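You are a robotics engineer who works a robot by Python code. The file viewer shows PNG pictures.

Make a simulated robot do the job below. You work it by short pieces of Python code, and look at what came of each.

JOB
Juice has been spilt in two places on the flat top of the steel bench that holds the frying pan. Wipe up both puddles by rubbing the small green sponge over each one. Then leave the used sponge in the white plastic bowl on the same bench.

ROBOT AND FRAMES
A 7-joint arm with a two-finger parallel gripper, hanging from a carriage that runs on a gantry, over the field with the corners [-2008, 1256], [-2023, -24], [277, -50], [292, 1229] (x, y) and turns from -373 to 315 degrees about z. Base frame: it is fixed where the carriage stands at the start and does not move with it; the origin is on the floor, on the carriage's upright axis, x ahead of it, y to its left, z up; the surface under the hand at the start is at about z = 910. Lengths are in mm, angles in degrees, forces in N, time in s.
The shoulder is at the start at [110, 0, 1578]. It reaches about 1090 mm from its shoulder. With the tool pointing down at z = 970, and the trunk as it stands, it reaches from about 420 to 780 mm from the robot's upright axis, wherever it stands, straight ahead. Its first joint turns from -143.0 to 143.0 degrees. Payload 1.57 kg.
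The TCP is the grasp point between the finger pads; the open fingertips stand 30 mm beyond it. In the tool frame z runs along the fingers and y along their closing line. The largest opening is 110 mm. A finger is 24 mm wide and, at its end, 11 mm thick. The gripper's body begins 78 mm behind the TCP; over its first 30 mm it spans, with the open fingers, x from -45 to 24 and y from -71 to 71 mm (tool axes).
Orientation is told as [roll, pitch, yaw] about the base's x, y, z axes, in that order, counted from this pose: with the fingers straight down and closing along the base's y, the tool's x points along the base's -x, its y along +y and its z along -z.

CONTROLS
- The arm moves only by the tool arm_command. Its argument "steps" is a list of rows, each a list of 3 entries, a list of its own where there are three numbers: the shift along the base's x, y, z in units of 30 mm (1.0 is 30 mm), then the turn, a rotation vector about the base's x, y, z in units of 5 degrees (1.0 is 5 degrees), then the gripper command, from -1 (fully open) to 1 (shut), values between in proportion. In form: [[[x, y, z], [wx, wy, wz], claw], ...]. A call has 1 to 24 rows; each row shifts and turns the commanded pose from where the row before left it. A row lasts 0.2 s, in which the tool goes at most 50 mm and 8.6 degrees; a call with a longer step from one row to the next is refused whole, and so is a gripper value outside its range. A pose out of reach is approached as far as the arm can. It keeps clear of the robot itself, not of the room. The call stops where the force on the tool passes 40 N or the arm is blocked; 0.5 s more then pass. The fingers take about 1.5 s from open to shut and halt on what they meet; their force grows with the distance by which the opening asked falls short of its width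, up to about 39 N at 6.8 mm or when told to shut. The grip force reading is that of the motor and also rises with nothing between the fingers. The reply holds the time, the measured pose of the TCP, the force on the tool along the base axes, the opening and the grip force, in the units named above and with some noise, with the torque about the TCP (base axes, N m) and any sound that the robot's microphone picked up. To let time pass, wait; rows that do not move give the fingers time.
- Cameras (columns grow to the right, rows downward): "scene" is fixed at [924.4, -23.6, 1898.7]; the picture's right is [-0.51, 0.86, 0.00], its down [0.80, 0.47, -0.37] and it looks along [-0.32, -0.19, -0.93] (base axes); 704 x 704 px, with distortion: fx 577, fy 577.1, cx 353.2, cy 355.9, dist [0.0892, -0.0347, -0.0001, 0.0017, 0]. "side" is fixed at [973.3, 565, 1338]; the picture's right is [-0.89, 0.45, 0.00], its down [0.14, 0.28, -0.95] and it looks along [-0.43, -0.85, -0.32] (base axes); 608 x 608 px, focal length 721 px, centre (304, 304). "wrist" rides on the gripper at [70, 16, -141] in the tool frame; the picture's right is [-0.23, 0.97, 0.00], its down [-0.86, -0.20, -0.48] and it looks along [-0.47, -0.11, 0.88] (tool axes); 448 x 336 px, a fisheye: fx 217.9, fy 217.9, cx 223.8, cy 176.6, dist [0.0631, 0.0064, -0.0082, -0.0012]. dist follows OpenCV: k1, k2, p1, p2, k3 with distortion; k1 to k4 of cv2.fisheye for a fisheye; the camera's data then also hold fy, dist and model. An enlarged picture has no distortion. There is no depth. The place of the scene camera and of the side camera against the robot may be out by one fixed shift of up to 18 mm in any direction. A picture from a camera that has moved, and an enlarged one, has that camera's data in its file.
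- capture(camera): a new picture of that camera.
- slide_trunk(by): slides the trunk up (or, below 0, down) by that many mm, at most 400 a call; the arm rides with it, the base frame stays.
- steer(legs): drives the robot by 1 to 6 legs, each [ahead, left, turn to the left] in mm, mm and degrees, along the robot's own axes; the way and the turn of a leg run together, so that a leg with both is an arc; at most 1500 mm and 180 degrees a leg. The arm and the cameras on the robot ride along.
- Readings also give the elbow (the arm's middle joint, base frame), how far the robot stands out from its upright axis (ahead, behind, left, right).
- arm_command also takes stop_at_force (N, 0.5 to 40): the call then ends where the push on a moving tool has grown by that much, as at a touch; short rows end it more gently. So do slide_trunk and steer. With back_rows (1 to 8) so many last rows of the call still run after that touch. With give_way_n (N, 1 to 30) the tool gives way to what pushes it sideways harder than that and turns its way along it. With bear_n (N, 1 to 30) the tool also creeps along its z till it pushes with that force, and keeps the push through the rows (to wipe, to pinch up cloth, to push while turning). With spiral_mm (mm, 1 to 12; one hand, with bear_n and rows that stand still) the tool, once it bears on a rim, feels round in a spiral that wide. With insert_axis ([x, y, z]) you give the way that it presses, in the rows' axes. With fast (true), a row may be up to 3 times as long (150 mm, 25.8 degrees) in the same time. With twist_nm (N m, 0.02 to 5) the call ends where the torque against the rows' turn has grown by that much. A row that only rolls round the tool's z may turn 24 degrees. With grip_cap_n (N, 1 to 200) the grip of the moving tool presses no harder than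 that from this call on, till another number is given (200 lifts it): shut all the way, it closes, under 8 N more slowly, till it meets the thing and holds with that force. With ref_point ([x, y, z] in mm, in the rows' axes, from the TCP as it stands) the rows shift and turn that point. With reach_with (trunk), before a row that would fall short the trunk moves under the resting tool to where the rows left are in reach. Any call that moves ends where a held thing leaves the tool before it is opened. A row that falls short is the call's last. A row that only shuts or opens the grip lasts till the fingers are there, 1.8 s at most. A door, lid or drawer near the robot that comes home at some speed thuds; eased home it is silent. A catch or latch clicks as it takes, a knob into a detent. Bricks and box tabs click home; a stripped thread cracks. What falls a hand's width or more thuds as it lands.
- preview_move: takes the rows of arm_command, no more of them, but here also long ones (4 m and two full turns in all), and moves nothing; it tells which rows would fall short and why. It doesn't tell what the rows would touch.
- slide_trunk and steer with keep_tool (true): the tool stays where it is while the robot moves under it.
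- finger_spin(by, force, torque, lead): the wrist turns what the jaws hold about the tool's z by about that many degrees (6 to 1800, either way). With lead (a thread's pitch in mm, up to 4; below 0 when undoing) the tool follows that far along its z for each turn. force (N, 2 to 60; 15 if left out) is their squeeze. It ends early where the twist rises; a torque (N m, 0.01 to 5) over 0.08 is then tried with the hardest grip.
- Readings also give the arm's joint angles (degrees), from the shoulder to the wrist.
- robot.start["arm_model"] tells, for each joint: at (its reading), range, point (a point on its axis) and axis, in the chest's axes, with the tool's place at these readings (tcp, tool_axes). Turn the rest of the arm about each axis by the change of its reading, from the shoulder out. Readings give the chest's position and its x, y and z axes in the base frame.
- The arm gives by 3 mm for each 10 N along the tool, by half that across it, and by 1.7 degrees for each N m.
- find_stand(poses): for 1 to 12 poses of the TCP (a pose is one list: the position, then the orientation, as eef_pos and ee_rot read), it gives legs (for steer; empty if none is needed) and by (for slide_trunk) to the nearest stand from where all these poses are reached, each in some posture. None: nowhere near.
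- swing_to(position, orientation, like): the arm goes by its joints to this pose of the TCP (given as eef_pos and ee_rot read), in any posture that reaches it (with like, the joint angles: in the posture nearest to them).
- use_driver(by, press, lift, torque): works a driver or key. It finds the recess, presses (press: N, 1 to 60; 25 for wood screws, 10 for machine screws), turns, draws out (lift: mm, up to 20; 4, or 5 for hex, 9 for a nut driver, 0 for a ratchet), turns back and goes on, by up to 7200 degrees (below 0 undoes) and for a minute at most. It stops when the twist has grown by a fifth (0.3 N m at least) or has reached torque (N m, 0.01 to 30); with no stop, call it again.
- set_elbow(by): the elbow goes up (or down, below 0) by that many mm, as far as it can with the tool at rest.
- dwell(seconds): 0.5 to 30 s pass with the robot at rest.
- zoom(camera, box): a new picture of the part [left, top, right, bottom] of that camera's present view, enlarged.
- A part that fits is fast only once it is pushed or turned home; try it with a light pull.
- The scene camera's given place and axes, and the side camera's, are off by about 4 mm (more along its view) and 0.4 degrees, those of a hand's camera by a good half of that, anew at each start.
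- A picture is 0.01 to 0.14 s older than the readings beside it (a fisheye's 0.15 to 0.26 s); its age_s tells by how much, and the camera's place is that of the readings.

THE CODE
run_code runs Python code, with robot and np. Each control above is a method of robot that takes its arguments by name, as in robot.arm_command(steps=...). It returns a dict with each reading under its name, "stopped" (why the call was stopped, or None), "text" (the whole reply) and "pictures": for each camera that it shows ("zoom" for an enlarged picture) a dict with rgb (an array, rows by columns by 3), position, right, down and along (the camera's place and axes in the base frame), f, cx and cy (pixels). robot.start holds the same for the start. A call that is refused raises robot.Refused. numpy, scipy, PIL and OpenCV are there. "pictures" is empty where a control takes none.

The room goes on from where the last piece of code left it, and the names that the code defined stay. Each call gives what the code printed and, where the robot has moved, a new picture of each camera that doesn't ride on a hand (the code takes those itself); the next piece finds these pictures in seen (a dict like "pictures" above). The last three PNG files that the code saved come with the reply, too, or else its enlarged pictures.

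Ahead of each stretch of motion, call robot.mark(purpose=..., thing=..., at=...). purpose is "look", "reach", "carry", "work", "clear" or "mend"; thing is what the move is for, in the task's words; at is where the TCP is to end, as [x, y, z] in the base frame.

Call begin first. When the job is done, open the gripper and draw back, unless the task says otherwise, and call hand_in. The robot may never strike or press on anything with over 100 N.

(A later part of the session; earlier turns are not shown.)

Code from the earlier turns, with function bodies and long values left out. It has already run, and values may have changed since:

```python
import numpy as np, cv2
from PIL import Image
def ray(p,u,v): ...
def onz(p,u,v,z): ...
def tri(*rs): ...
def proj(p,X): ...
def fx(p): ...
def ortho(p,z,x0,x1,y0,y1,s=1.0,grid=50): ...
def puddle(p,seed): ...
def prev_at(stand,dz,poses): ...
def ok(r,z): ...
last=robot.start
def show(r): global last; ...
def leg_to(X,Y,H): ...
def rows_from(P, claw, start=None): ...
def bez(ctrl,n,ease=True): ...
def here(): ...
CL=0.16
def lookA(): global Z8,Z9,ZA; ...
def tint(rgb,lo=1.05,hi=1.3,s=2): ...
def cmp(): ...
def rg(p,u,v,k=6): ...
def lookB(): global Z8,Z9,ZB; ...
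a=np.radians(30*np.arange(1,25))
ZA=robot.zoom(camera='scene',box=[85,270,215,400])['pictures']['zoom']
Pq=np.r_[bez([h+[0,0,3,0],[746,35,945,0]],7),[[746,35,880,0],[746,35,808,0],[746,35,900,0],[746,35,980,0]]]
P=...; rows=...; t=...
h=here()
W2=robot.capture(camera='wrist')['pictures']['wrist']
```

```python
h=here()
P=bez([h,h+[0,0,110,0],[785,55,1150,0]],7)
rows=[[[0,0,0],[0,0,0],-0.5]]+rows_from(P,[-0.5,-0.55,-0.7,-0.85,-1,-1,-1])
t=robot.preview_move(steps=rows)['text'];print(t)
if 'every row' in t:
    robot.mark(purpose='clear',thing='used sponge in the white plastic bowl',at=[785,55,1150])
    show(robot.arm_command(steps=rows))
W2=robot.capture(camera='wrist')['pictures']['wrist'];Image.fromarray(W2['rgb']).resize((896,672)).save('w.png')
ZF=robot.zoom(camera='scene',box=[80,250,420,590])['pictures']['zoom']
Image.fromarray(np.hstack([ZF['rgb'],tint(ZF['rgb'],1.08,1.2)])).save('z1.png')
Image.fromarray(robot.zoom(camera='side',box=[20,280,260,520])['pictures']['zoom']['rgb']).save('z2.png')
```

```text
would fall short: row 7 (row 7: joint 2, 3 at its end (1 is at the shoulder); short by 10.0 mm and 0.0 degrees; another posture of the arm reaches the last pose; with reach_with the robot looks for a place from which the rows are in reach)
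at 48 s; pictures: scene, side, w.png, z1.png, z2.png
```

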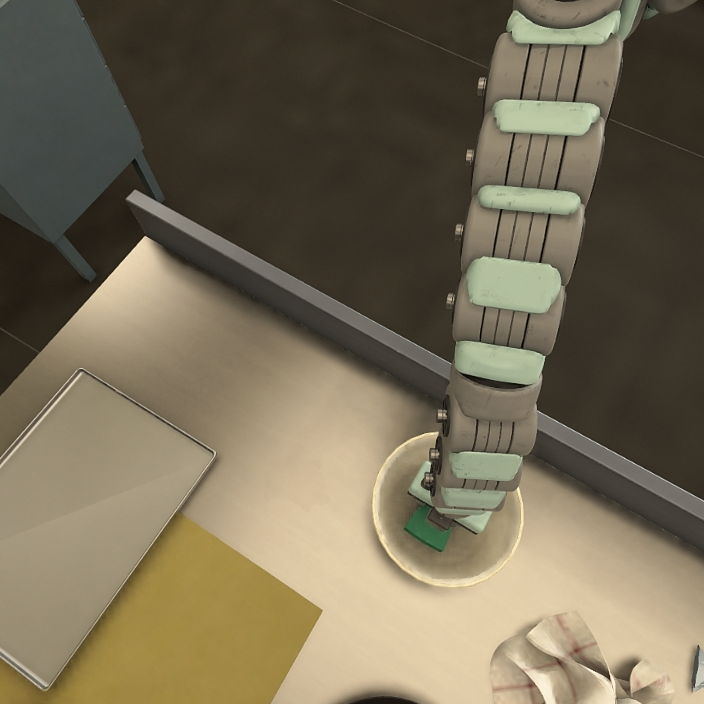

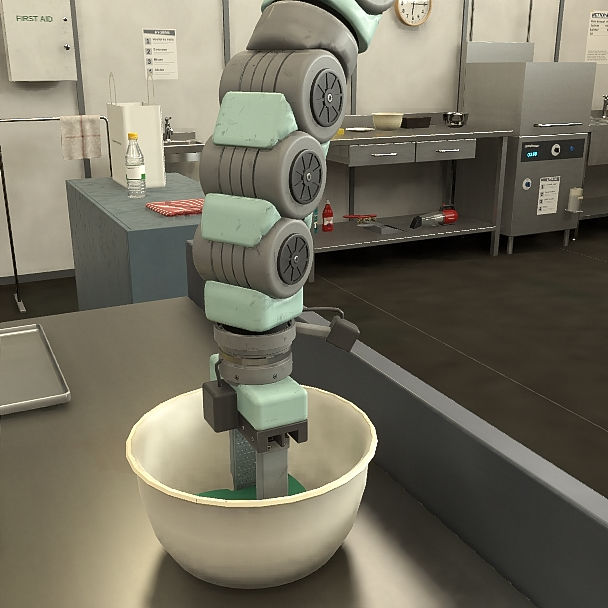

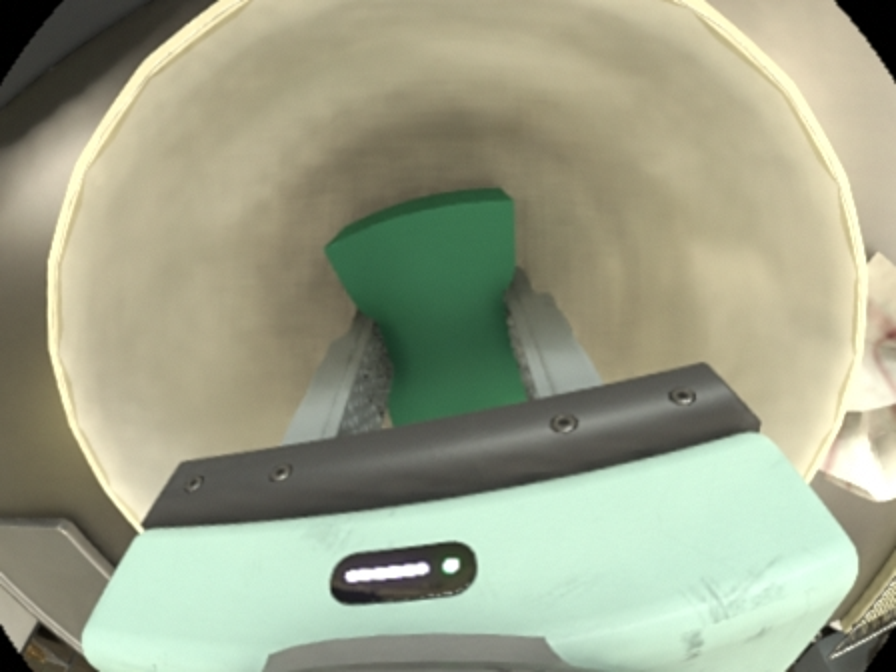

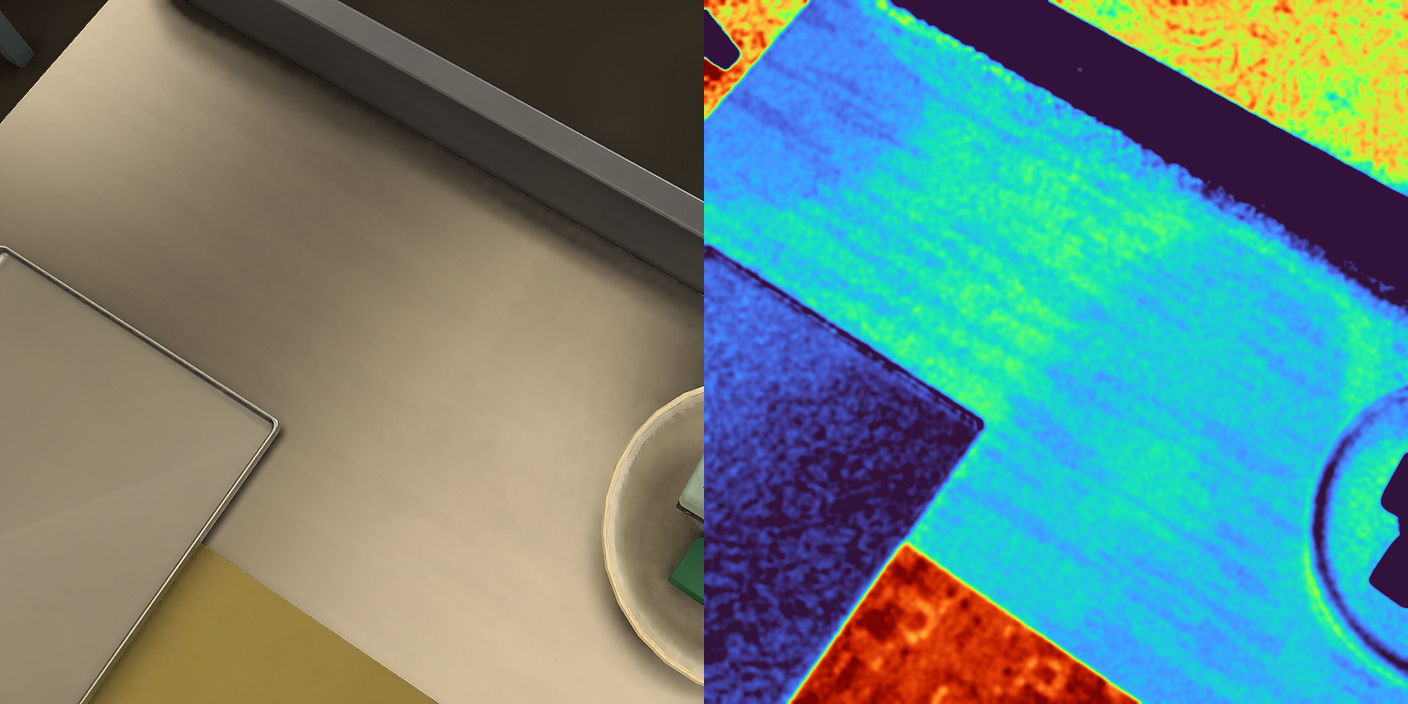

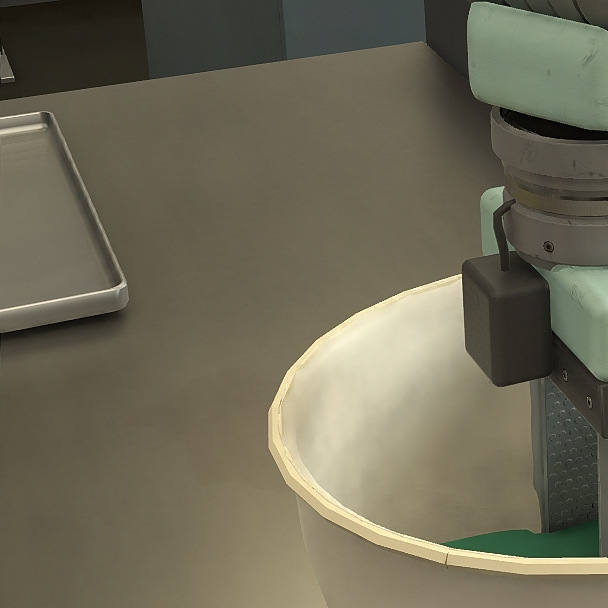

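```python
h=here()
P=bez([h,h+[8,0,105,0],[825,40,1150,0]],7);print(P)
rows=[[[0,0,0],[0,0,0],-0.5]]+rows_from(P,[-0.5,-0.55,-0.7,-0.85,-1,-1,-1])
t=robot.preview_move(steps=rows)['text'];print(t)
if 'every row' in t:
    robot.mark(purpose='clear',thing='used sponge in the white plastic bowl',at=[825,40,1150])
    show(robot.arm_command(steps=rows))
W2=robot.capture(camera='wrist')['pictures']['wrist'];Image.fromarray(W2['rgb']).resize((896,672)).save('w.png')
ZF=robot.zoom(camera='scene',box=[90,200,550,660])['pictures']['zoom']
Image.fromarray(ZF['rgb']).save('z1.png')
```

```text
[[ 746.3   34.6  970.4    0. ]
 [ 751.4   34.9  999.8    0. ]
 [ 761.5   35.5 1035.6    0. ]
 [ 776.7   36.5 1072.8    0. ]
 [ 795.2   37.8 1107.     0. ]
 [ 813.    39.1 1134.     0. ]
 [ 825.    40.  1150.     0. ]]
every row is in reach
{'stopped': None, 'time_s': 51.0, 'eef_pos': [827.0, 38.4, 1151.0], 'ee_rot': [-0.2, -0.3, 0.0], 'force': [0.0, 0.3, 0.7], 'moment': [0.0, 0.0, -0.01], 'width': 110.1, 'grasp_force': 0.1, 'joint angles': [44.6, 33.7, -31.0, -8.0, 10.5, -21.1, 20.4], 'robot x, y, heading': [122.2, -43.1, 8.1], 'chest position': [122.8, -41.9, 1634.8]}
["joints allow a turn about the tool's z of: [160.0, -190.0]"]
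at 51 s; pictures: scene, side, w.png, z1.png
```

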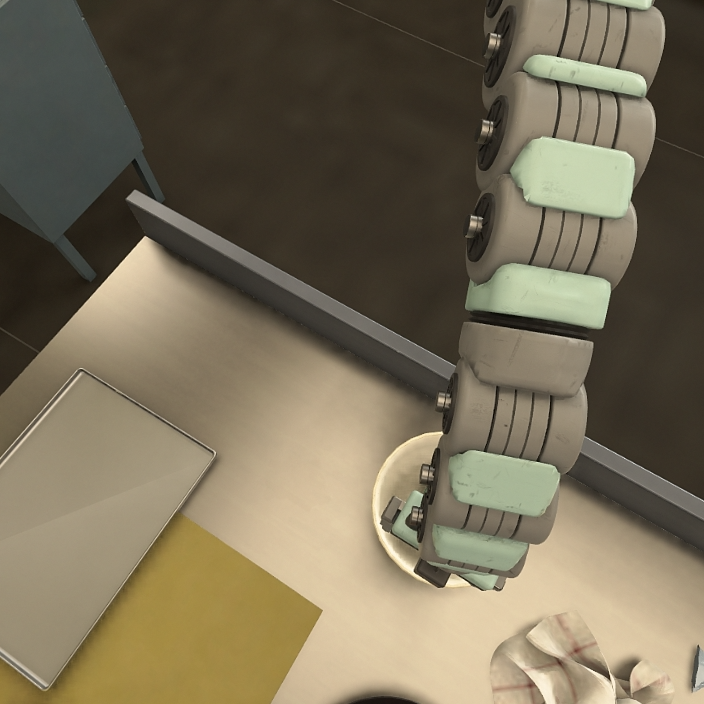

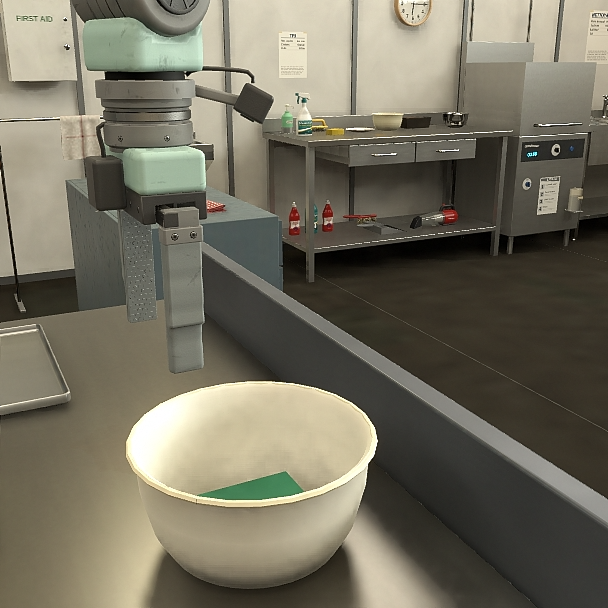

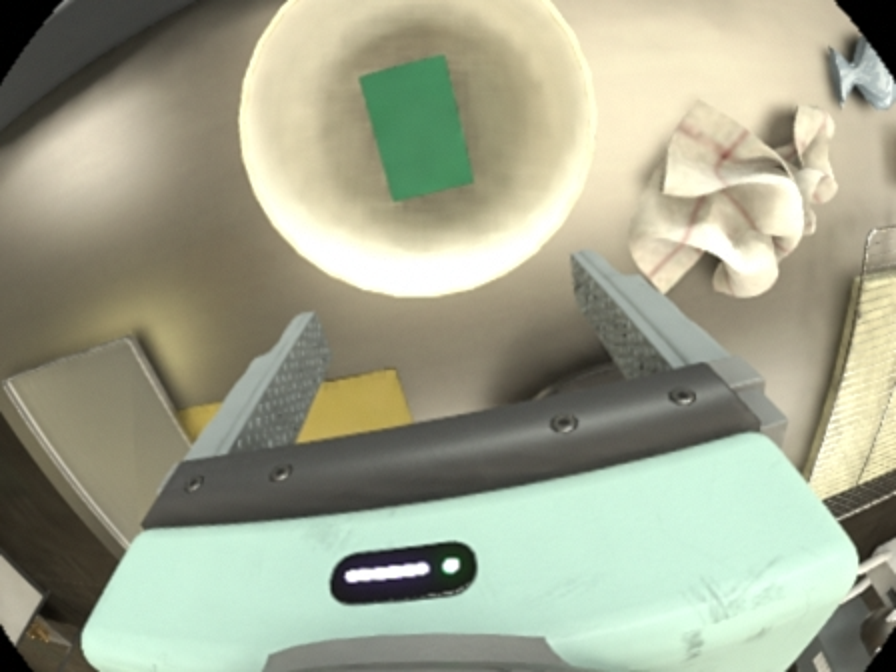

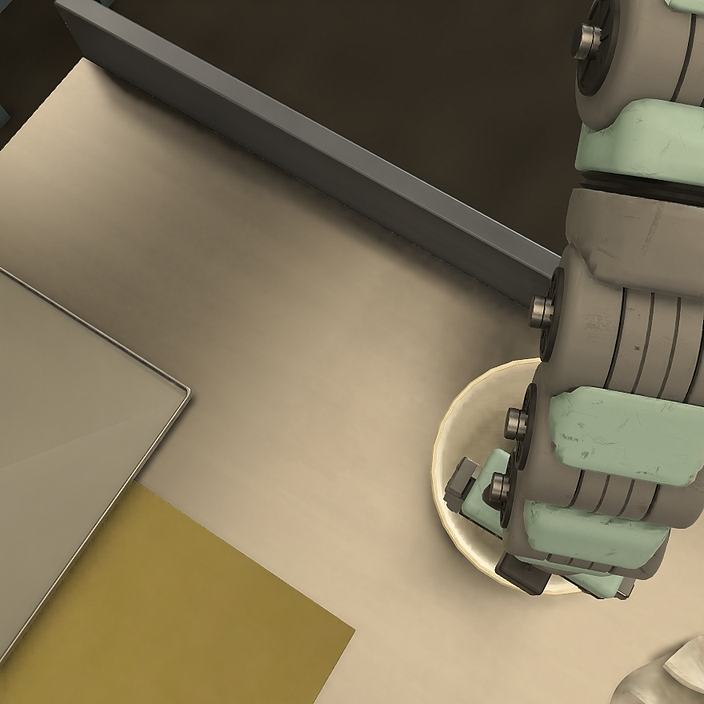

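Request:
hand_in()

```text
Handed in.
```

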